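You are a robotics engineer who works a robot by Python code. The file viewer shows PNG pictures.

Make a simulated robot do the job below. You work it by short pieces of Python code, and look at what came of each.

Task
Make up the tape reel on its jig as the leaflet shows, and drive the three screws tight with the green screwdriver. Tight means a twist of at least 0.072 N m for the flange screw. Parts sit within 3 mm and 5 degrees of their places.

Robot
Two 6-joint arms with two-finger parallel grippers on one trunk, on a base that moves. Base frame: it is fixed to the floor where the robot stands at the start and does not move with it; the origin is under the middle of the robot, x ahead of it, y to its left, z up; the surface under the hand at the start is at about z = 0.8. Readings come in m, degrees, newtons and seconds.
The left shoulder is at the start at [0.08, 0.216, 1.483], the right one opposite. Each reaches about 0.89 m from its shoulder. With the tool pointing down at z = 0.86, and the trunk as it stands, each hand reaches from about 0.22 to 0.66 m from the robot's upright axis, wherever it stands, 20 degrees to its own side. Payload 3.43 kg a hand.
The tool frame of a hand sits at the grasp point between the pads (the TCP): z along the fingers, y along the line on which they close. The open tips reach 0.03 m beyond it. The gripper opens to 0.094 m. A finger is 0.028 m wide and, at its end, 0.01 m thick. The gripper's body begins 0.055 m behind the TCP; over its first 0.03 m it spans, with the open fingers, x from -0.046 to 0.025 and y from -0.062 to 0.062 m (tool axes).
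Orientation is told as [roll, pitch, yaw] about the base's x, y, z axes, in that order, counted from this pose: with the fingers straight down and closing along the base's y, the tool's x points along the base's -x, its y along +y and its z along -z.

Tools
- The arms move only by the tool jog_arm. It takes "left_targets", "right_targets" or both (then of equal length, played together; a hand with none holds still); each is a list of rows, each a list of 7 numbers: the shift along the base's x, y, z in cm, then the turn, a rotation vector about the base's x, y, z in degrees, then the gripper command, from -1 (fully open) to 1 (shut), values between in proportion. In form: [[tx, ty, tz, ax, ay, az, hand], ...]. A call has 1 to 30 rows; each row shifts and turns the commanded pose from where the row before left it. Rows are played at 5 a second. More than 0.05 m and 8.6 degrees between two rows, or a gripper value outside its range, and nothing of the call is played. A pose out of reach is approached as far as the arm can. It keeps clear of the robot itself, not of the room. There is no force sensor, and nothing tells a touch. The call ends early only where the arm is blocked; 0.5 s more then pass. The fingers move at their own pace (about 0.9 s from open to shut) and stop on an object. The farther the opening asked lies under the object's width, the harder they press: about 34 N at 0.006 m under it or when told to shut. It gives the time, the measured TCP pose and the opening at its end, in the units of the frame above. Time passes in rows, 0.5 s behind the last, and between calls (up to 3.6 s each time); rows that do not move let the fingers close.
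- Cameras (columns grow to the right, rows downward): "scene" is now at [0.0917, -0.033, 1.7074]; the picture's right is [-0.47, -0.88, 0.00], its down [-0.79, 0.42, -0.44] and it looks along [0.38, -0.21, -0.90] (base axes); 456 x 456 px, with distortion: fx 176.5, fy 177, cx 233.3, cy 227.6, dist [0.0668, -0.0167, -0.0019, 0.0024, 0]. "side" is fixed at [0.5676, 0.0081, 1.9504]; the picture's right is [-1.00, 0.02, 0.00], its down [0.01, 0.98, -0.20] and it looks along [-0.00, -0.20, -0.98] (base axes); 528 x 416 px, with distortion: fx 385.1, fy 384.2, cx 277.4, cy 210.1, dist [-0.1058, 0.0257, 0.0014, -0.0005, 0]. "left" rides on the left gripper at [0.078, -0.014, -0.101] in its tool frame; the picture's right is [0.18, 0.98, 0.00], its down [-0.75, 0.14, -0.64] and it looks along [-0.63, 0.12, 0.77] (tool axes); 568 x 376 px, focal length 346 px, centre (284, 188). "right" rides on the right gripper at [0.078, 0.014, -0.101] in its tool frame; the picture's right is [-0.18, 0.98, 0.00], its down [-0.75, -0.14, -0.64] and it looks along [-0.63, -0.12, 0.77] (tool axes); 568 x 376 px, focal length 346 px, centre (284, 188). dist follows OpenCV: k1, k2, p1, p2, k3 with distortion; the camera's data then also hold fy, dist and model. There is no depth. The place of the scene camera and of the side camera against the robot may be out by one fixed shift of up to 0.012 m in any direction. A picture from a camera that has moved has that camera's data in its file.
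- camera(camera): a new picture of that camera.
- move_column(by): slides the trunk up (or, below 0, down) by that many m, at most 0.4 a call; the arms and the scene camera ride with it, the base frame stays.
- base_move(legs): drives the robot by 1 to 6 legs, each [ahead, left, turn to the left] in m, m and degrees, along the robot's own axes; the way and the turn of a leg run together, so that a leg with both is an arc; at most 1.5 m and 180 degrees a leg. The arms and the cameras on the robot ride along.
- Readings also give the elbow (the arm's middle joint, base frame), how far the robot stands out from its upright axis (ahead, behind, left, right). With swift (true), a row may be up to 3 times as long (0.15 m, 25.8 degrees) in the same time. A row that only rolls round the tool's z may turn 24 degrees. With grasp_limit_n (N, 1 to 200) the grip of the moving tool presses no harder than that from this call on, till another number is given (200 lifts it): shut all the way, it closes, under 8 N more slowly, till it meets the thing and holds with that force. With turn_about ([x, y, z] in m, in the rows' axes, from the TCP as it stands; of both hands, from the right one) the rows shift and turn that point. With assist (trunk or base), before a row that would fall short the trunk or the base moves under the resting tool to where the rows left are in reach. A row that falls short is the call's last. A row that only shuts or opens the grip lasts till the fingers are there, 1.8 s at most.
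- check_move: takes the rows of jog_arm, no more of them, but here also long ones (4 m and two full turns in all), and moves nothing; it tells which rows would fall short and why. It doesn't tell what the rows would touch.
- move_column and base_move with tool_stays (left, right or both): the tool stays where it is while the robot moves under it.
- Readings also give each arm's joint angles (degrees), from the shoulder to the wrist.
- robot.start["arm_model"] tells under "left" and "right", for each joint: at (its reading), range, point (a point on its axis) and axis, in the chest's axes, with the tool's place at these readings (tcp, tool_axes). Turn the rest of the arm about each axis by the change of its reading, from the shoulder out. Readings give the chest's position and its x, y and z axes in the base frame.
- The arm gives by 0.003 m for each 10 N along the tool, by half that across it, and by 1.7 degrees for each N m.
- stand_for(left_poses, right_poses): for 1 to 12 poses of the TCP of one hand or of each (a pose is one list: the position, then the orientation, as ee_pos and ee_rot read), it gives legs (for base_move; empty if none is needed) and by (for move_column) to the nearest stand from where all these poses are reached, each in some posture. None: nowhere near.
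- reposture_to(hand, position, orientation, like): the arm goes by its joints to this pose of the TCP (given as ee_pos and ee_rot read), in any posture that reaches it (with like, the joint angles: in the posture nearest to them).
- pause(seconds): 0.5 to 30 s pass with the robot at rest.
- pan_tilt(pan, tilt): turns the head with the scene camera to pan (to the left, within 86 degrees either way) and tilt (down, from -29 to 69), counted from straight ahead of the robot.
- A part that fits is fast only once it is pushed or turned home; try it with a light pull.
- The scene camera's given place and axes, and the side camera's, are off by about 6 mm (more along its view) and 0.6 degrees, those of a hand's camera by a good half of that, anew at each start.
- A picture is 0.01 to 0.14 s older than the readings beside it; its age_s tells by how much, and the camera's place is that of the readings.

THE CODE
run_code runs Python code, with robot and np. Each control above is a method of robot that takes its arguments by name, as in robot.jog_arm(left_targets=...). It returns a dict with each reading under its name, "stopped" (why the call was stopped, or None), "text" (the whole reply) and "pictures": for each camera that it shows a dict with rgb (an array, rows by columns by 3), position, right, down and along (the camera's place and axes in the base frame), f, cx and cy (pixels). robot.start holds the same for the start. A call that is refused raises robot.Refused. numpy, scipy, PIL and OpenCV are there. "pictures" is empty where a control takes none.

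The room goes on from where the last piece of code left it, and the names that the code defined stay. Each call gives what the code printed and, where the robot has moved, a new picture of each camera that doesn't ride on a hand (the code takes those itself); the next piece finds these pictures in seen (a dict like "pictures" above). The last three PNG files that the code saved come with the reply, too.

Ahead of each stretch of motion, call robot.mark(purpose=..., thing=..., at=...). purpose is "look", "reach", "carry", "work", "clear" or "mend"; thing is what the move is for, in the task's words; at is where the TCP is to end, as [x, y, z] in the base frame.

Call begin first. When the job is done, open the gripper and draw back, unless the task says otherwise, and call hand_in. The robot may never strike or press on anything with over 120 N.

Request:
begin()

```text
The code runs in /workdir/runs/start0.
time: 0.0
left_ee_pos: [0.5194, -0.0091, 1.0575]
left_ee_rot: [0.0, 0.0, 0.0]
left_opening: 0.0942
left_joint angles: [-27.1, 25.1, 0.0, 88.5, 0.0, -113.6, 27.1]
left_elbow: [0.2493, 0.1298, 1.1698]
right_ee_pos: [0.3867, -0.4886, 1.0292]
right_ee_rot: [0.0, -0.1, 0.1]
right_opening: 0.094
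right_joint angles: [41.6, 11.3, 0.0, 103.5, 0.0, -114.8, -41.6]
right_elbow: [0.1587, -0.2858, 1.1333]
trunk travel left (down, up): [-0.814, 0.026]
robot x, y, heading: [-0.0032, 0.0014, 0.1]
stands out: [0.571, 0.333, 0.31, 0.55]
chest position: [0.0014, -0.0008, 1.4839]
chest axes: [[1.0, 0.0, -0.0002], [0.0, 1.0, 0.0001], [0.0002, -0.0001, 1.0]]
head pan, tilt: [-28.1, 64.1]
at 0 s; pictures: scene, side
```

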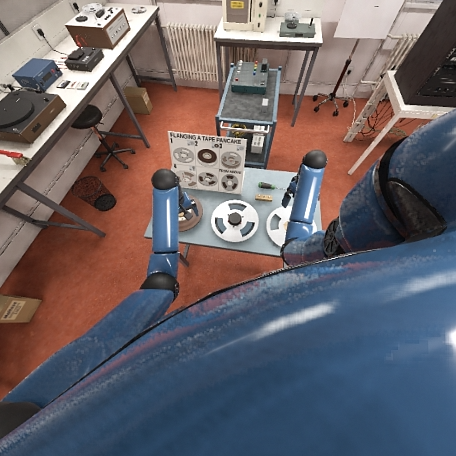

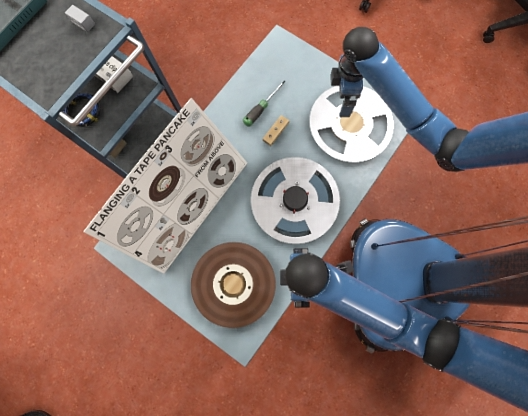

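```python
from PIL import Image
import cv2, json
print(robot.start.keys())
for k,v in robot.start.items():
    if k not in ('pictures','text'): print(k, v)
P = robot.start['pictures']
for k,v in P.items():
    print(k, {a:b for a,b in v.items() if a!='rgb'})
def save(a,name,s=1,box=None):
    im=Image.fromarray(a)
    if box: im=im.crop(box)
    if s!=1: im=im.resize((int(im.width*s),int(im.height*s)),Image.LANCZOS)
    im.save(name)
save(P['side']['rgb'],'side.png',4,(70,60,420,380))
l=robot.camera(camera='left'); r=robot.camera(camera='right')
print(l.keys()); print(l['text'])
save(l['pictures']['left']['rgb'],'l.png',2)
save(r['pictures']['right']['rgb'],'r.png',2)
```

```text
dict_keys(['stopped', 'text', 'time', 'left_ee_pos', 'left_ee_rot', 'left_opening', 'left_joint angles', 'left_elbow', 'right_ee_pos', 'right_ee_rot', 'right_opening', 'right_joint angles', 'right_elbow', 'trunk travel left (down, up)', 'robot x, y, heading', 'stands out', 'chest position', 'chest axes', 'head pan, tilt', 'pictures', 'arm_model'])
stopped None
time 0.0
left_ee_pos [0.5194, -0.0091, 1.0575]
left_ee_rot [0.0, 0.0, 0.0]
left_opening 0.0942
left_joint angles [-27.1, 25.1, 0.0, 88.5, 0.0, -113.6, 27.1]
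left_elbow [0.2493, 0.1298, 1.1698]
right_ee_pos [0.3867, -0.4886, 1.0292]
right_ee_rot [0.0, -0.1, 0.1]
right_opening 0.094
right_joint angles [41.6, 11.3, 0.0, 103.5, 0.0, -114.8, -41.6]
right_elbow [0.1587, -0.2858, 1.1333]
trunk travel left (down, up) [-0.814, 0.026]
robot x, y, heading [-0.0032, 0.0014, 0.1]
stands out [0.571, 0.333, 0.31, 0.55]
chest position [0.0014, -0.0008, 1.4839]
chest axes [[1.0, 0.0, -0.0002], [0.0, 1.0, 0.0001], [0.0002, -0.0001, 1.0]]
head pan, tilt [-28.1, 64.1]
arm_model {'left': {'at': [-27.08, 25.12, 0.0, 88.51, 0.0, -113.63, 27.08], 'range': [[-107.0, 107.0], [-66.0, 124.0], [0.0, 0.0], [2.0, 147.0], [-164.0, 164.0], [-115.0, 115.0], [-172.0, 172.0]], 'point': [[0.0797, 0.2158, 0.1021], [0.0797, 0.2158, 0.0002], [0.1208, 0.1948, -0.0982], [0.2466, 0.1305, -0.3122], [0.3427, 0.0813, -0.3054], [0.5188, -0.0087, -0.2188], [0.5188, -0.0087, -0.2888]], 'axis': [[-0.0002, 0.0001, 1.0], [-0.4552, -0.8904, 0.0], [0.0, 0.0, 0.0], [-0.4552, -0.8904, 0.0], [-0.8156, 0.417, -0.401], [-0.4552, -0.8904, 0.0], [-0.0002, 0.0, 1.0]], 'slides': [False, False, False, False, False, False, False], 'tcp': [0.5189, -0.0087, -0.4238], 'tool_axes': [[-1.0, 0.0, -0.0002], [0.0, 1.0, 0.0], [0.0002, 0.0, -1.0]]}, 'right': {'at': [41.55, 11.3, 0.0, 103.49, -0.01, -114.77, -41.57], 'range': [[-107.0, 107.0], [-66.0, 124.0], [0.0, 0.0], [2.0, 147.0], [-164.0, 164.0], [-115.0, 115.0], [-172.0, 172.0]], 'point': [[0.0797, -0.2155, 0.1021], [0.0797, -0.2155, 0.0002], [0.0956, -0.2296, -0.1064], [0.16, -0.2867, -0.3479], [0.2407, -0.3582, -0.3389], [0.3874, -0.4882, -0.2483], [0.3874, -0.4882, -0.3183]], 'axis': [[0.0002, -0.0001, -1.0], [-0.6633, -0.7483, -0.0001], [0.0, 0.0, 0.0], [-0.6633, -0.7483, -0.0001], [0.6793, -0.6022, 0.4194], [-0.6634, -0.7483, 0.0002], [0.0002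, -0.0004, -1.0]], 'slides': [False, False, False, False, False, False, False], 'tcp': [0.3874, -0.4883, -0.4533], 'tool_axes': [[-1.0, -0.0002, -0.0002], [-0.0002, 1.0, -0.0004], [0.0002, -0.0004, -1.0]]}}
scene {'position': array([ 0.0917, -0.033 ,  1.7074]), 'right': array([-0.4717, -0.8818,  0.    ]), 'down': array([-0.7935,  0.4244, -0.4363]), 'along': array([ 0.3847, -0.2058, -0.8998]), 'f': 176.5, 'cx': 233.3, 'cy': 227.6, 'fy': 177.0, 'dist': array([ 0.0668, -0.0167, -0.0019,  0.0024,  0.    ]), 'model': 'radial', 'age_s': 0.07}
right {'position': array([ 0.3104, -0.4741,  1.1293]), 'right': array([ 1.841e-01,  9.830e-01, -5.000e-04]), 'down': array([ 0.7539, -0.1409,  0.6417]), 'along': array([ 0.6307, -0.1186, -0.7669]), 'f': 346.4, 'cx': 284.0, 'cy': 188.0, 'age_s': 0.1}
left {'position': array([ 0.4412, -0.0255,  1.1597]), 'right': array([-0.1827,  0.9832, -0.0013]), 'down': array([0.7549, 0.1411, 0.6404]), 'along': array([ 0.6298,  0.116 , -0.768 ]), 'f': 346.4, 'cx': 284.0, 'cy': 188.0, 'age_s': 0.098}
side {'position': array([0.5676, 0.0081, 1.9504]), 'right': array([-0.9999,  0.0152,  0.    ]), 'down': array([ 0.0149,  0.9793, -0.202 ]), 'along': array([-0.0031, -0.202 , -0.9794]), 'f': 385.1, 'cx': 277.4, 'cy': 210.1, 'fy': 384.2, 'dist': array([-0.1058,  0.0257,  0.0014, -0.0005,  0.    ]), 'model': 'radial', 'age_s': 0.075}
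dict_keys(['stopped', 'text', 'taken', 'pictures'])
taken
at 0 s; pictures: side.png, l.png, r.png
```

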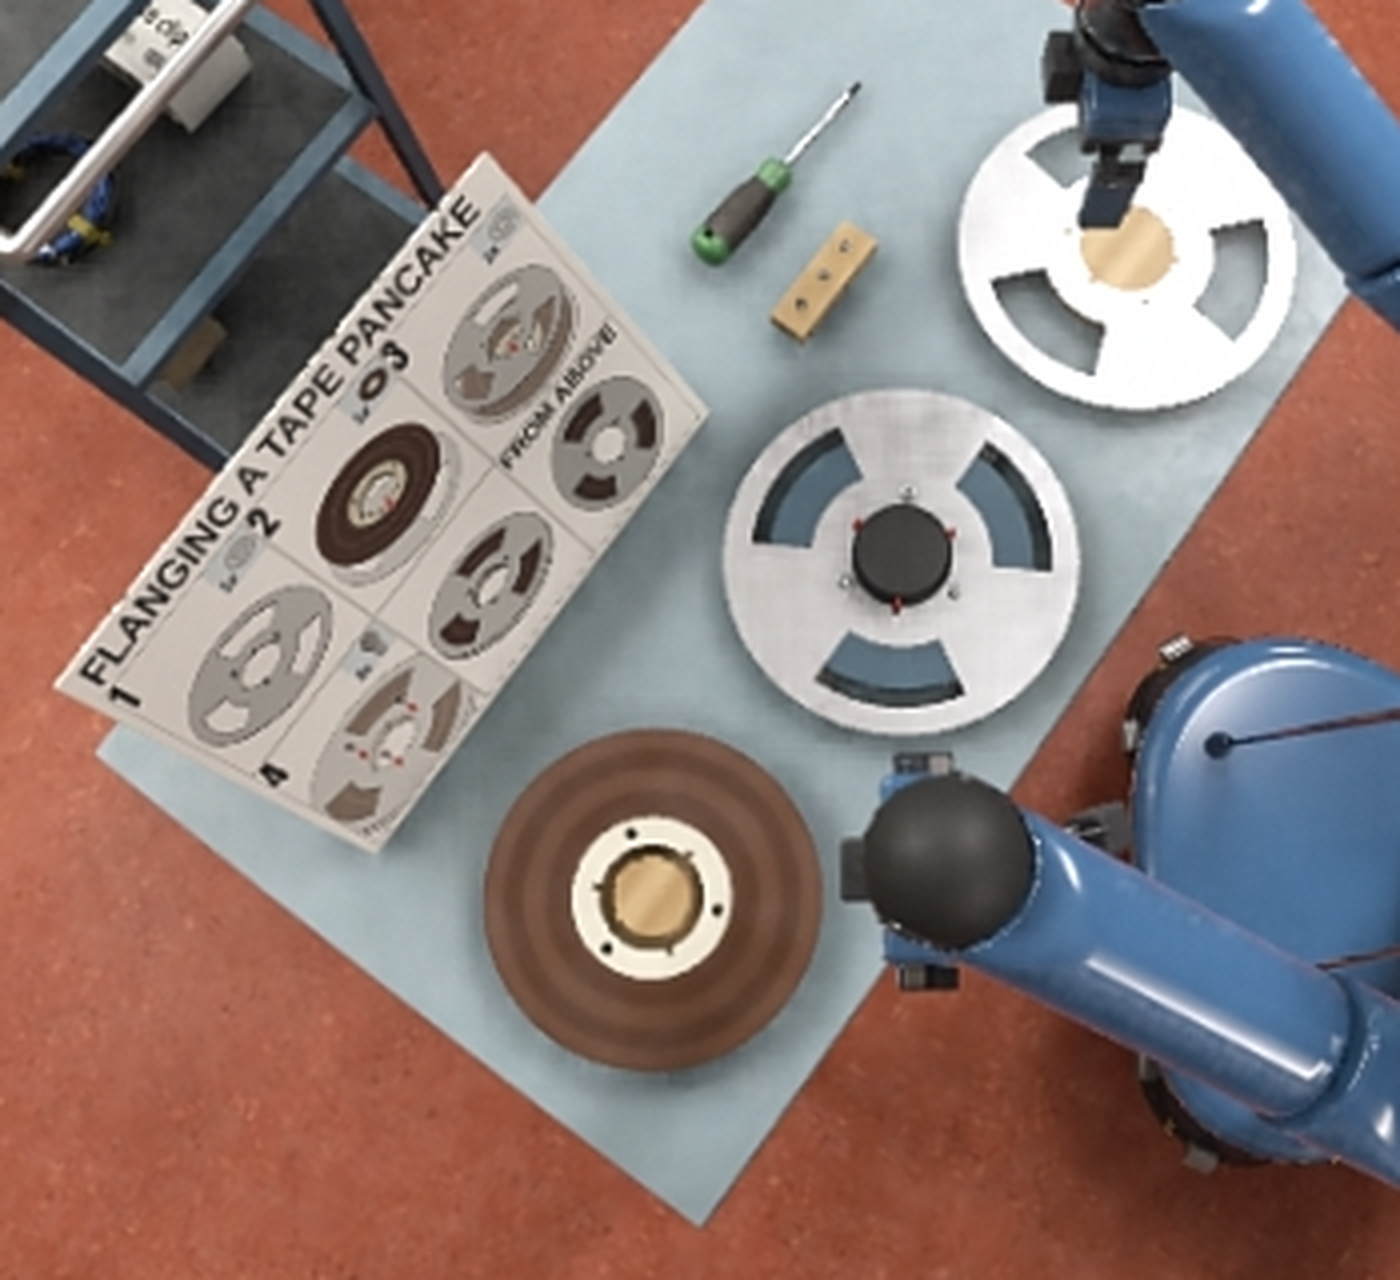

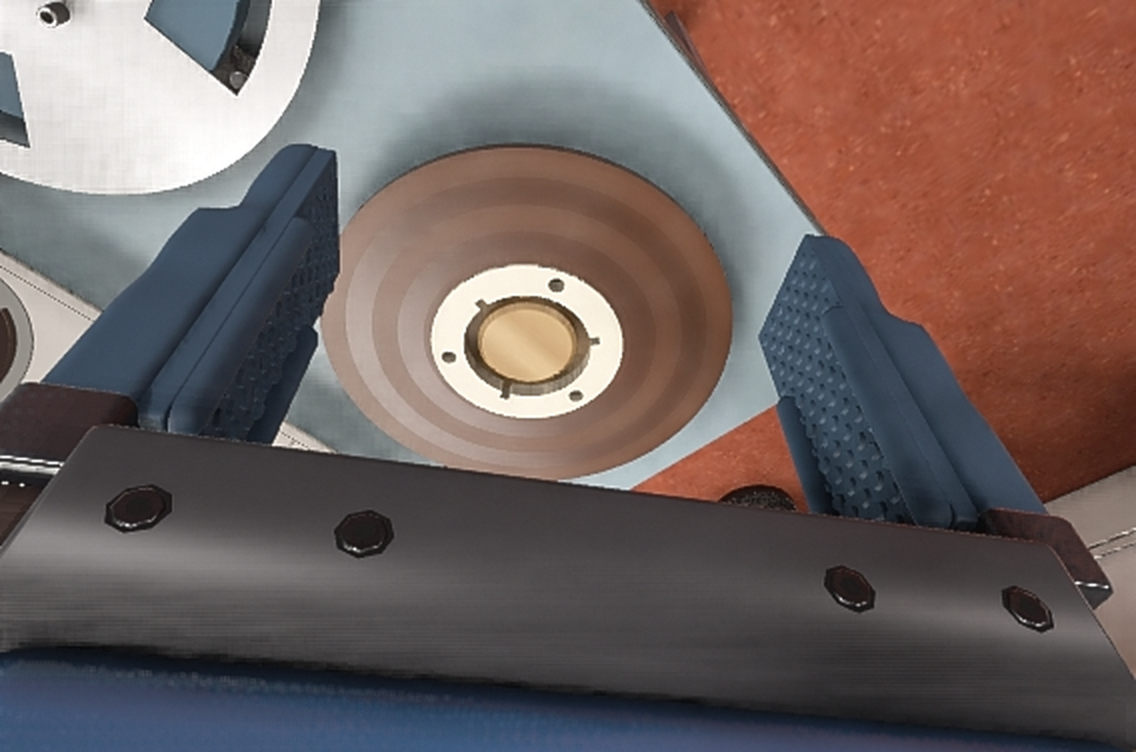

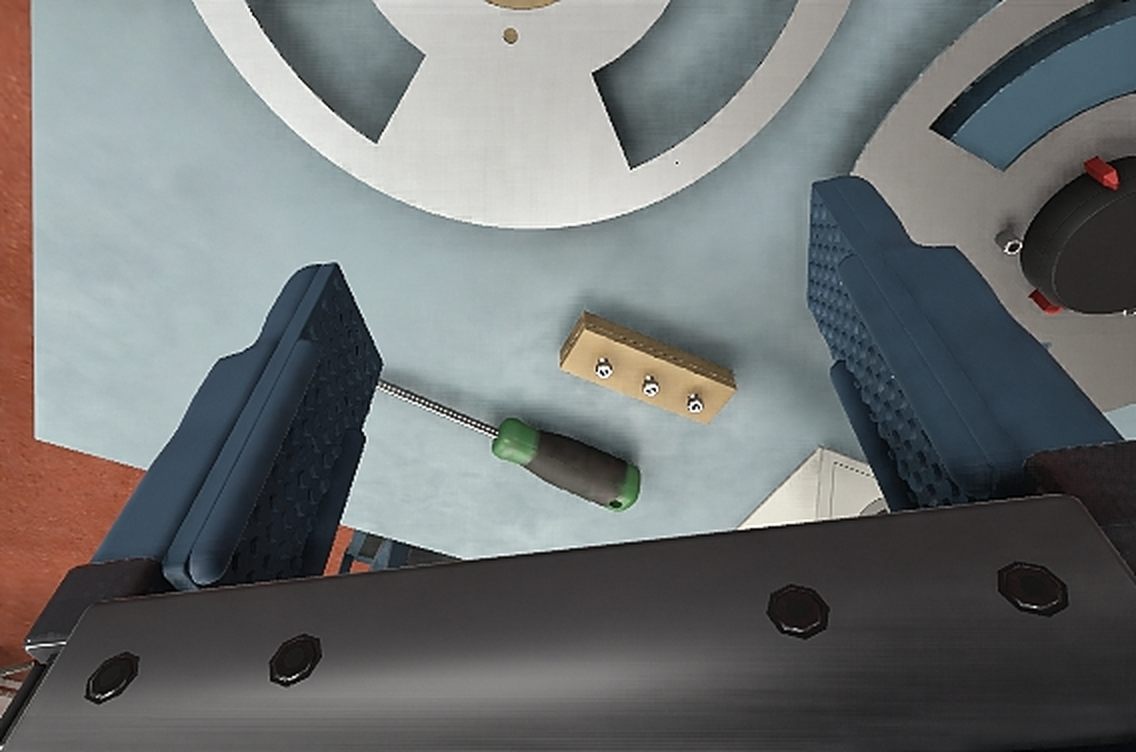

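```python
def getpic(c):
    return robot.camera(camera=c)['pictures'][c]
def avgpic(c,n=6):
    ps=[getpic(c) for i in range(n)]
    p=dict(ps[-1]); p['rgb']=np.clip(np.mean([q['rgb'].astype(float) for q in ps],0)+.5,0,255).astype(np.uint8)
    return p
S0=avgpic('side',8); C0=avgpic('scene',8); L0=avgpic('left',4); R0=avgpic('right',4)
print(np.abs(S0['rgb'].astype(float)-P['side']['rgb']).mean())
def warp(a,quad,w,h):
    M=cv2.getPerspectiveTransform(np.float32(quad),np.float32([[0,0],[w,0],[w,h],[0,h]]))
    return cv2.warpPerspective(a,M,(w,h),flags=cv2.INTER_LANCZOS4)
q=np.array([[55,685],[487,150],[710,412],[377,853]])/4+[70,60]-.5
save(warp(S0['rgb'],q,1500,1050),'leaf.png')
save(C0['rgb'],'scene.png',8,(150,120,330,260))
```

```text
0.6430151879370629
at 0 s; pictures: leaf.png, scene.png
```

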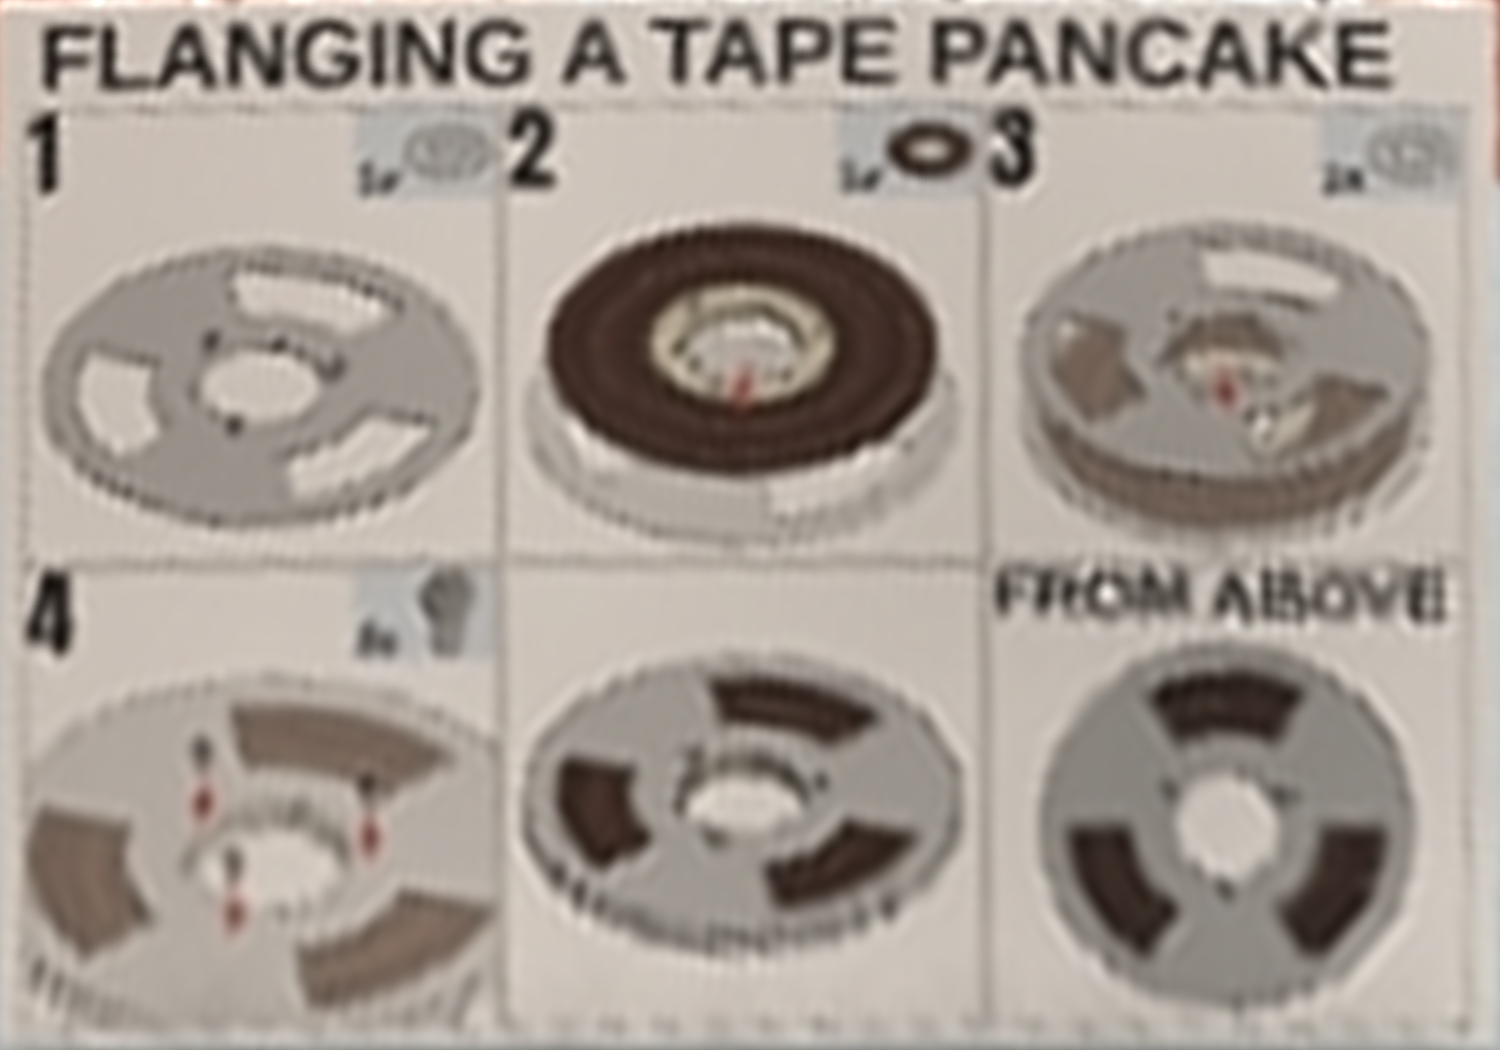

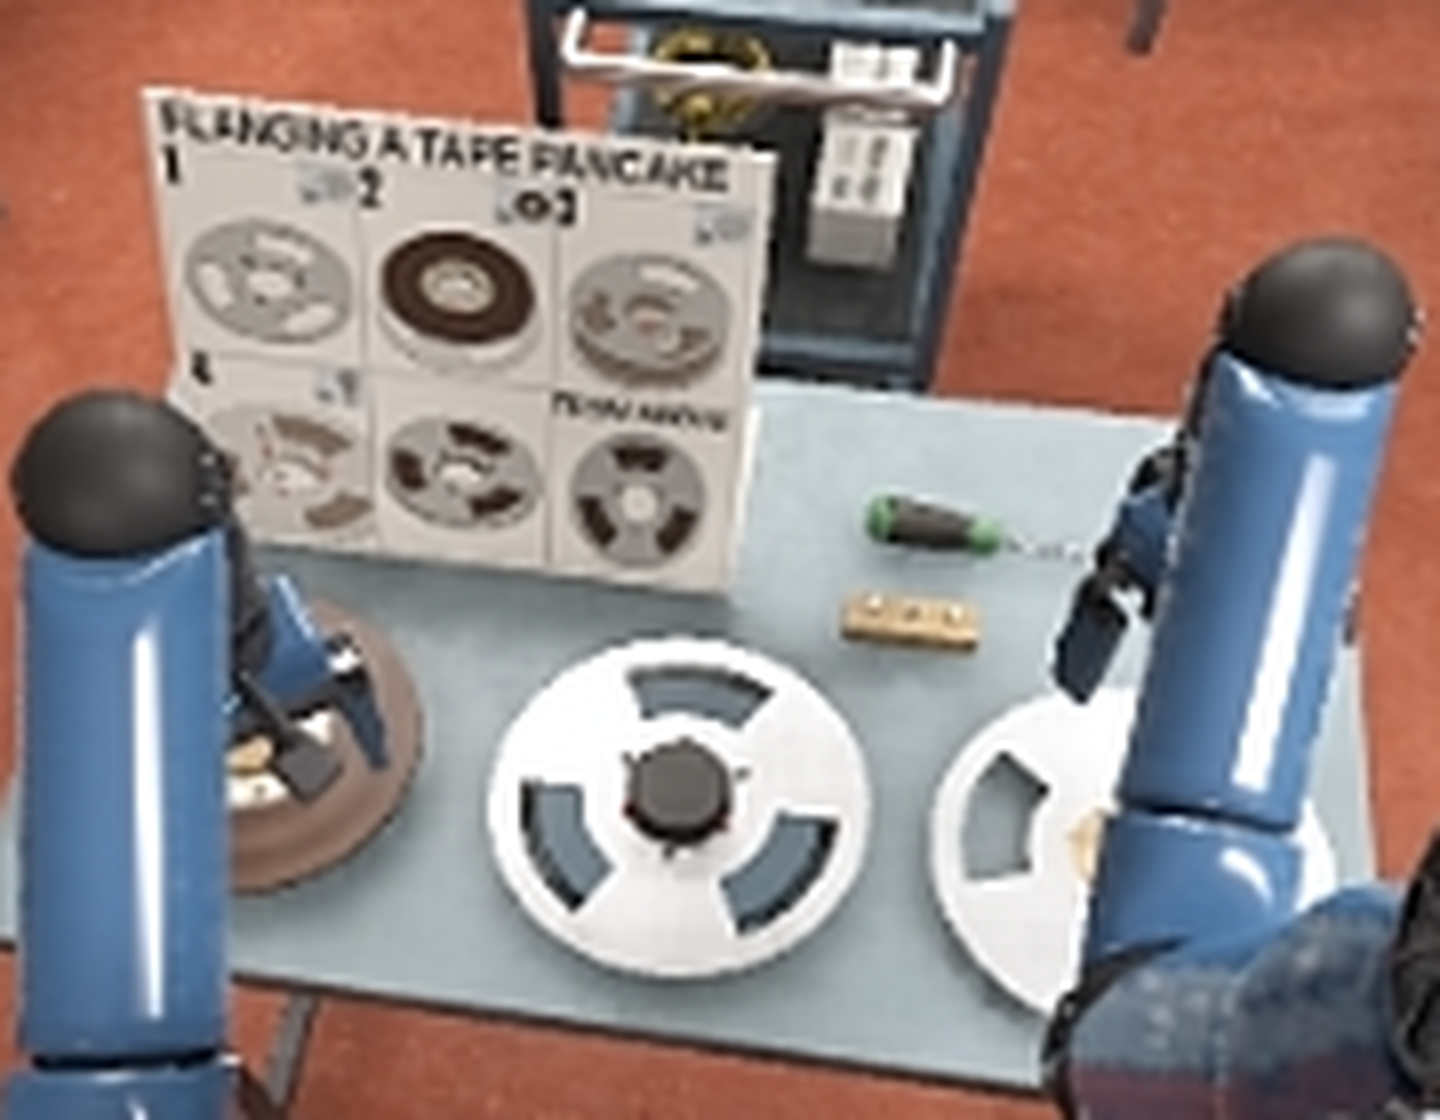

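```python
from scipy.spatial.transform import Rotation as Rot
from scipy.optimize import least_squares
def Kof(p):
    return np.array([[p['f'],0,p['cx']],[0,p.get('fy',p['f']),p['cy']],[0,0,1.]])
def Rof(p):
    R=np.array([p['right'],p['down'],p['along']],float)
    u,s,vt=np.linalg.svd(R); return u@vt
def proj(p,X):
    X=np.atleast_2d(np.array(X,float))
    Xc=(X-p['position'])@Rof(p).T
    d=p.get('dist',None)
    x=Xc[:,0]/Xc[:,2]; y=Xc[:,1]/Xc[:,2]
    if d is not None:
        k1,k2,p1,p2,k3=d; r2=x*x+y*y; k=1+k1*r2+k2*r2*r2+k3*r2**3
        x,y=x*k+2*p1*x*y+p2*(r2+2*x*x), y*k+p1*(r2+2*y*y)+2*p2*x*y
    K=Kof(p)
    return np.c_[K[0,0]*x+K[0,2],K[1,1]*y+K[1,2]]
def ray(p,uv):
    uv=np.atleast_2d(np.array(uv,float))
    d=p.get('dist',None)
    n=cv2.undistortPointsIter(uv.reshape(-1,1,2),Kof(p),np.zeros(5) if d is None else np.array(d,float),None,None,(cv2.TERM_CRITERIA_COUNT,50,0)).reshape(-1,2)
    v=np.c_[n,np.ones(len(n))]@Rof(p)
    return v/np.linalg.norm(v,axis=1)[:,None]
def onz(p,uv,z):
    v=ray(p,uv); t=(z-p['position'][2])/v[:,2]
    return p['position']+v*t[:,None]
def tri(obs):
    A=np.zeros((3,3));b=np.zeros(3)
    for p,uv in obs:
        v=ray(p,uv)[0]; M=np.eye(3)-np.outer(v,v); A+=M; b+=M@p['position']
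    X=np.linalg.solve(A,b)
    return X,[np.round(proj(p,X)[0]-uv,1) for p,uv in obs]
def ortho(p,c,z,half=0.15,n=900):
    # picture: up = +x, left=+y
    t=(np.arange(n)+.5)/n*2*half-half
    Y,X=np.meshgrid(c[1]-t,c[0]-t)
    uv=proj(p,np.c_[X.ravel(),Y.ravel(),np.full(n*n,z)])-.5
    return cv2.remap(p['rgb'],uv[:,0].reshape(n,n).astype(np.float32),uv[:,1].reshape(n,n).astype(np.float32),cv2.INTER_CUBIC)
np.set_printoptions(precision=4,suppress=True,linewidth=150)
save(L0['rgb'],'a.png',6,(150,60,380,250))
save(R0['rgb'],'b.png',8,(170,140,380,270))
save(R0['rgb'],'c.png',8,(410,0,568,210))
```

```text
at 0 s; pictures: a.png, b.png, c.png
```

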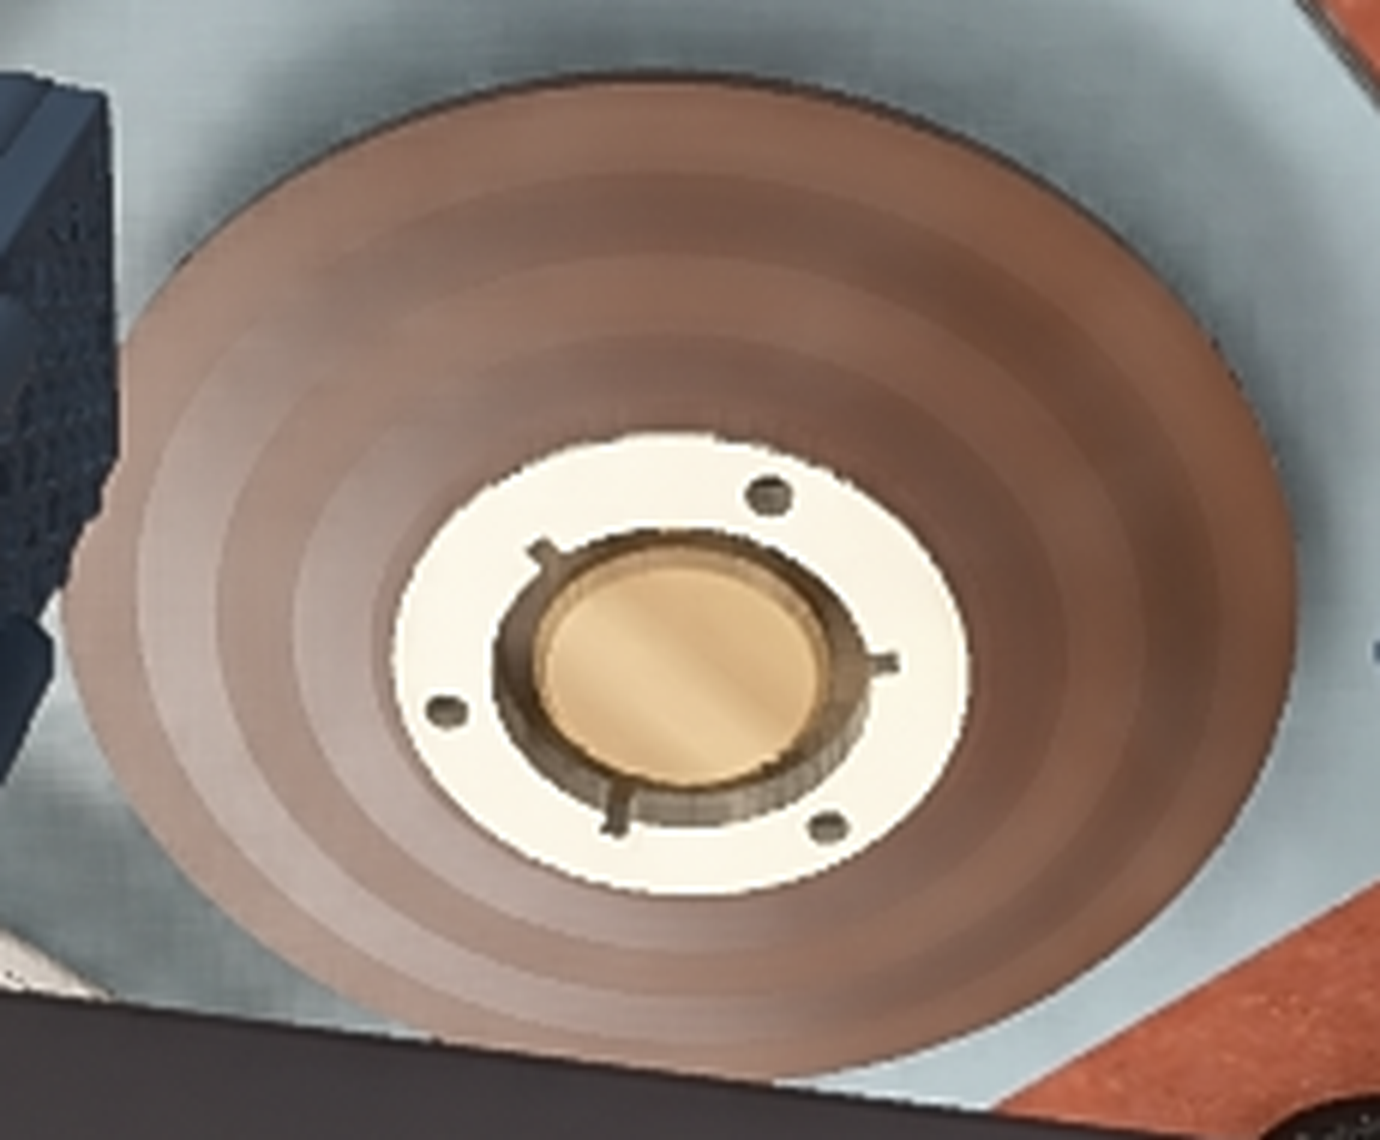

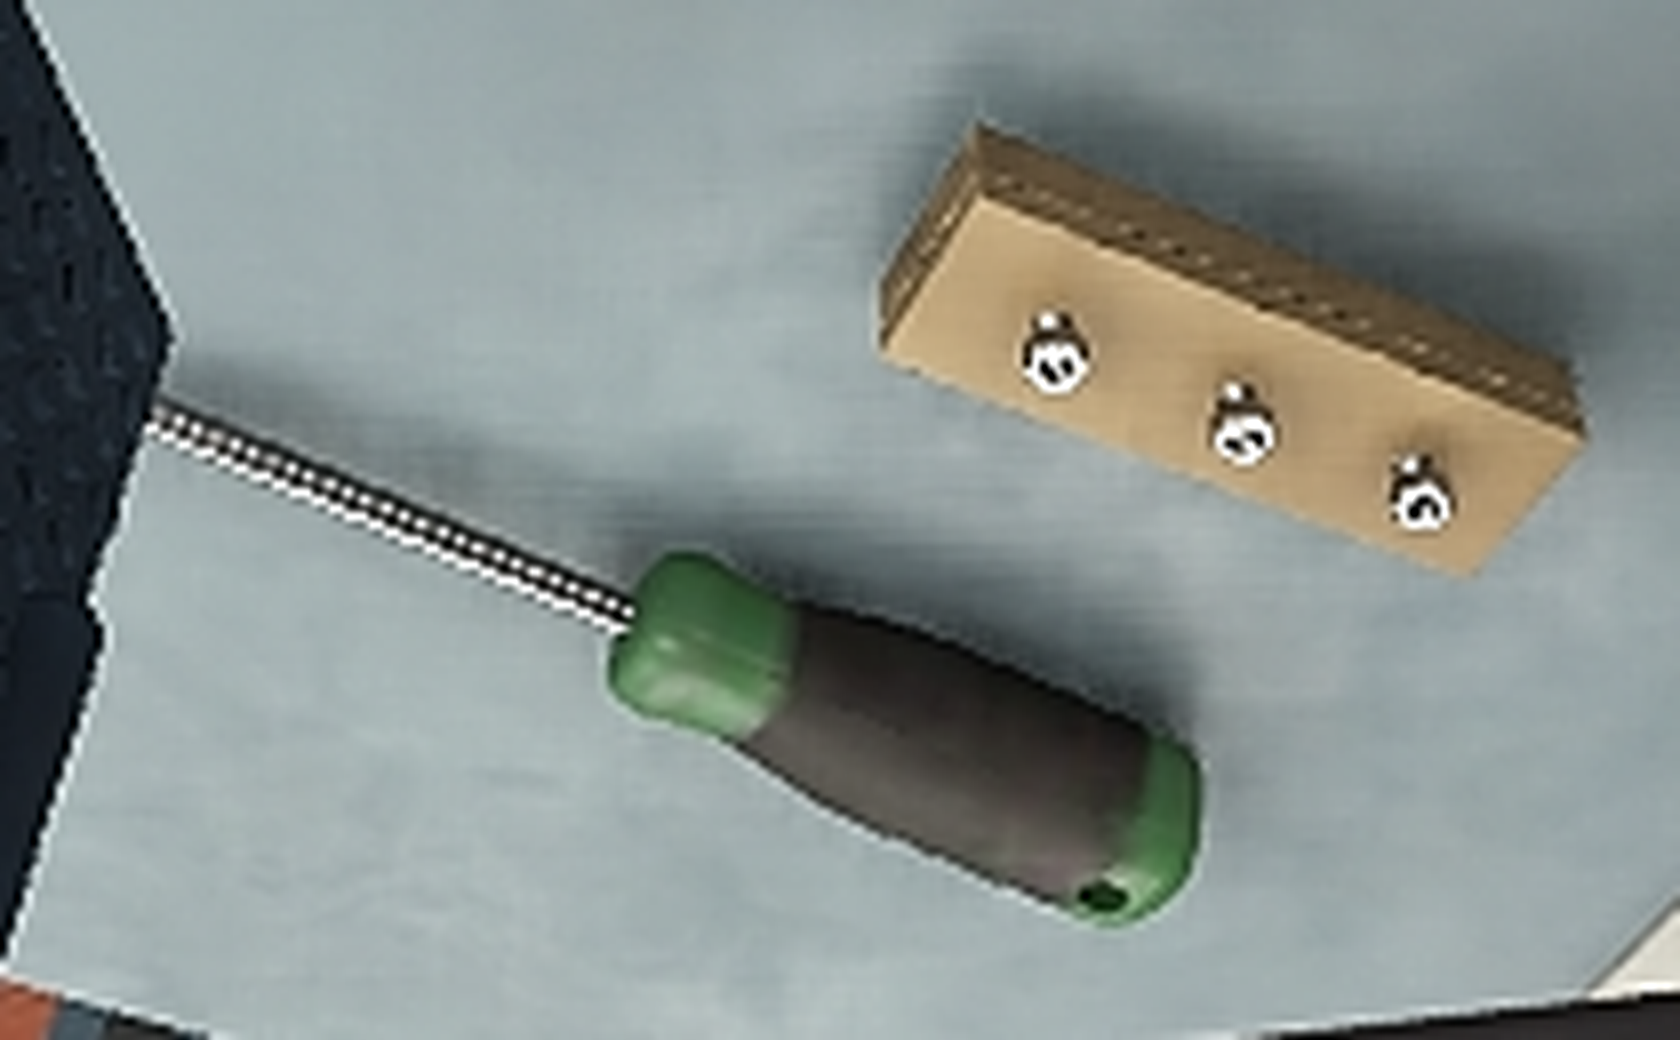

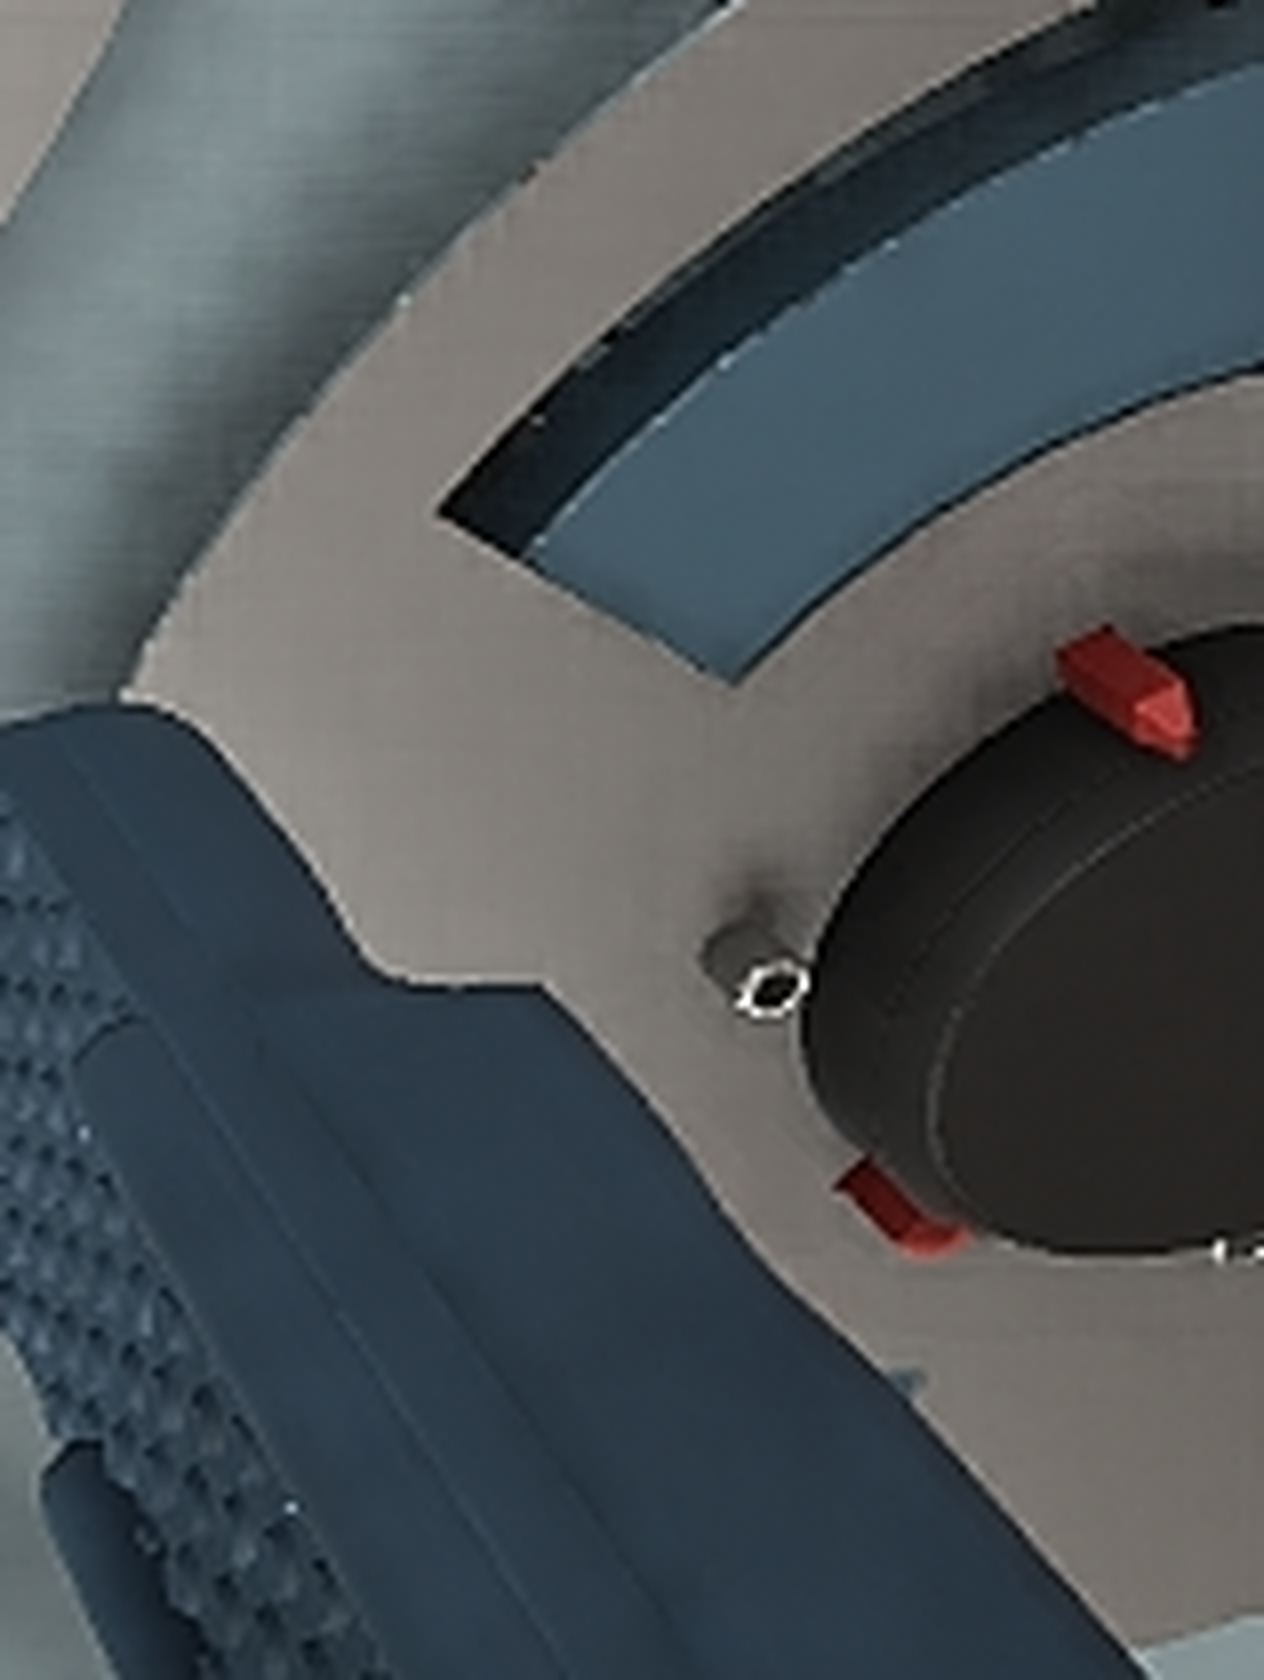

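```python
save(S0['rgb'],'a.png',12,(240,145,350,255))
save(S0['rgb'],'b.png',12,(180,232,290,342))
save(S0['rgb'],'c.png',9,(235,70,405,175))
```

```text
at 0 s; pictures: a.png, b.png, c.png
```

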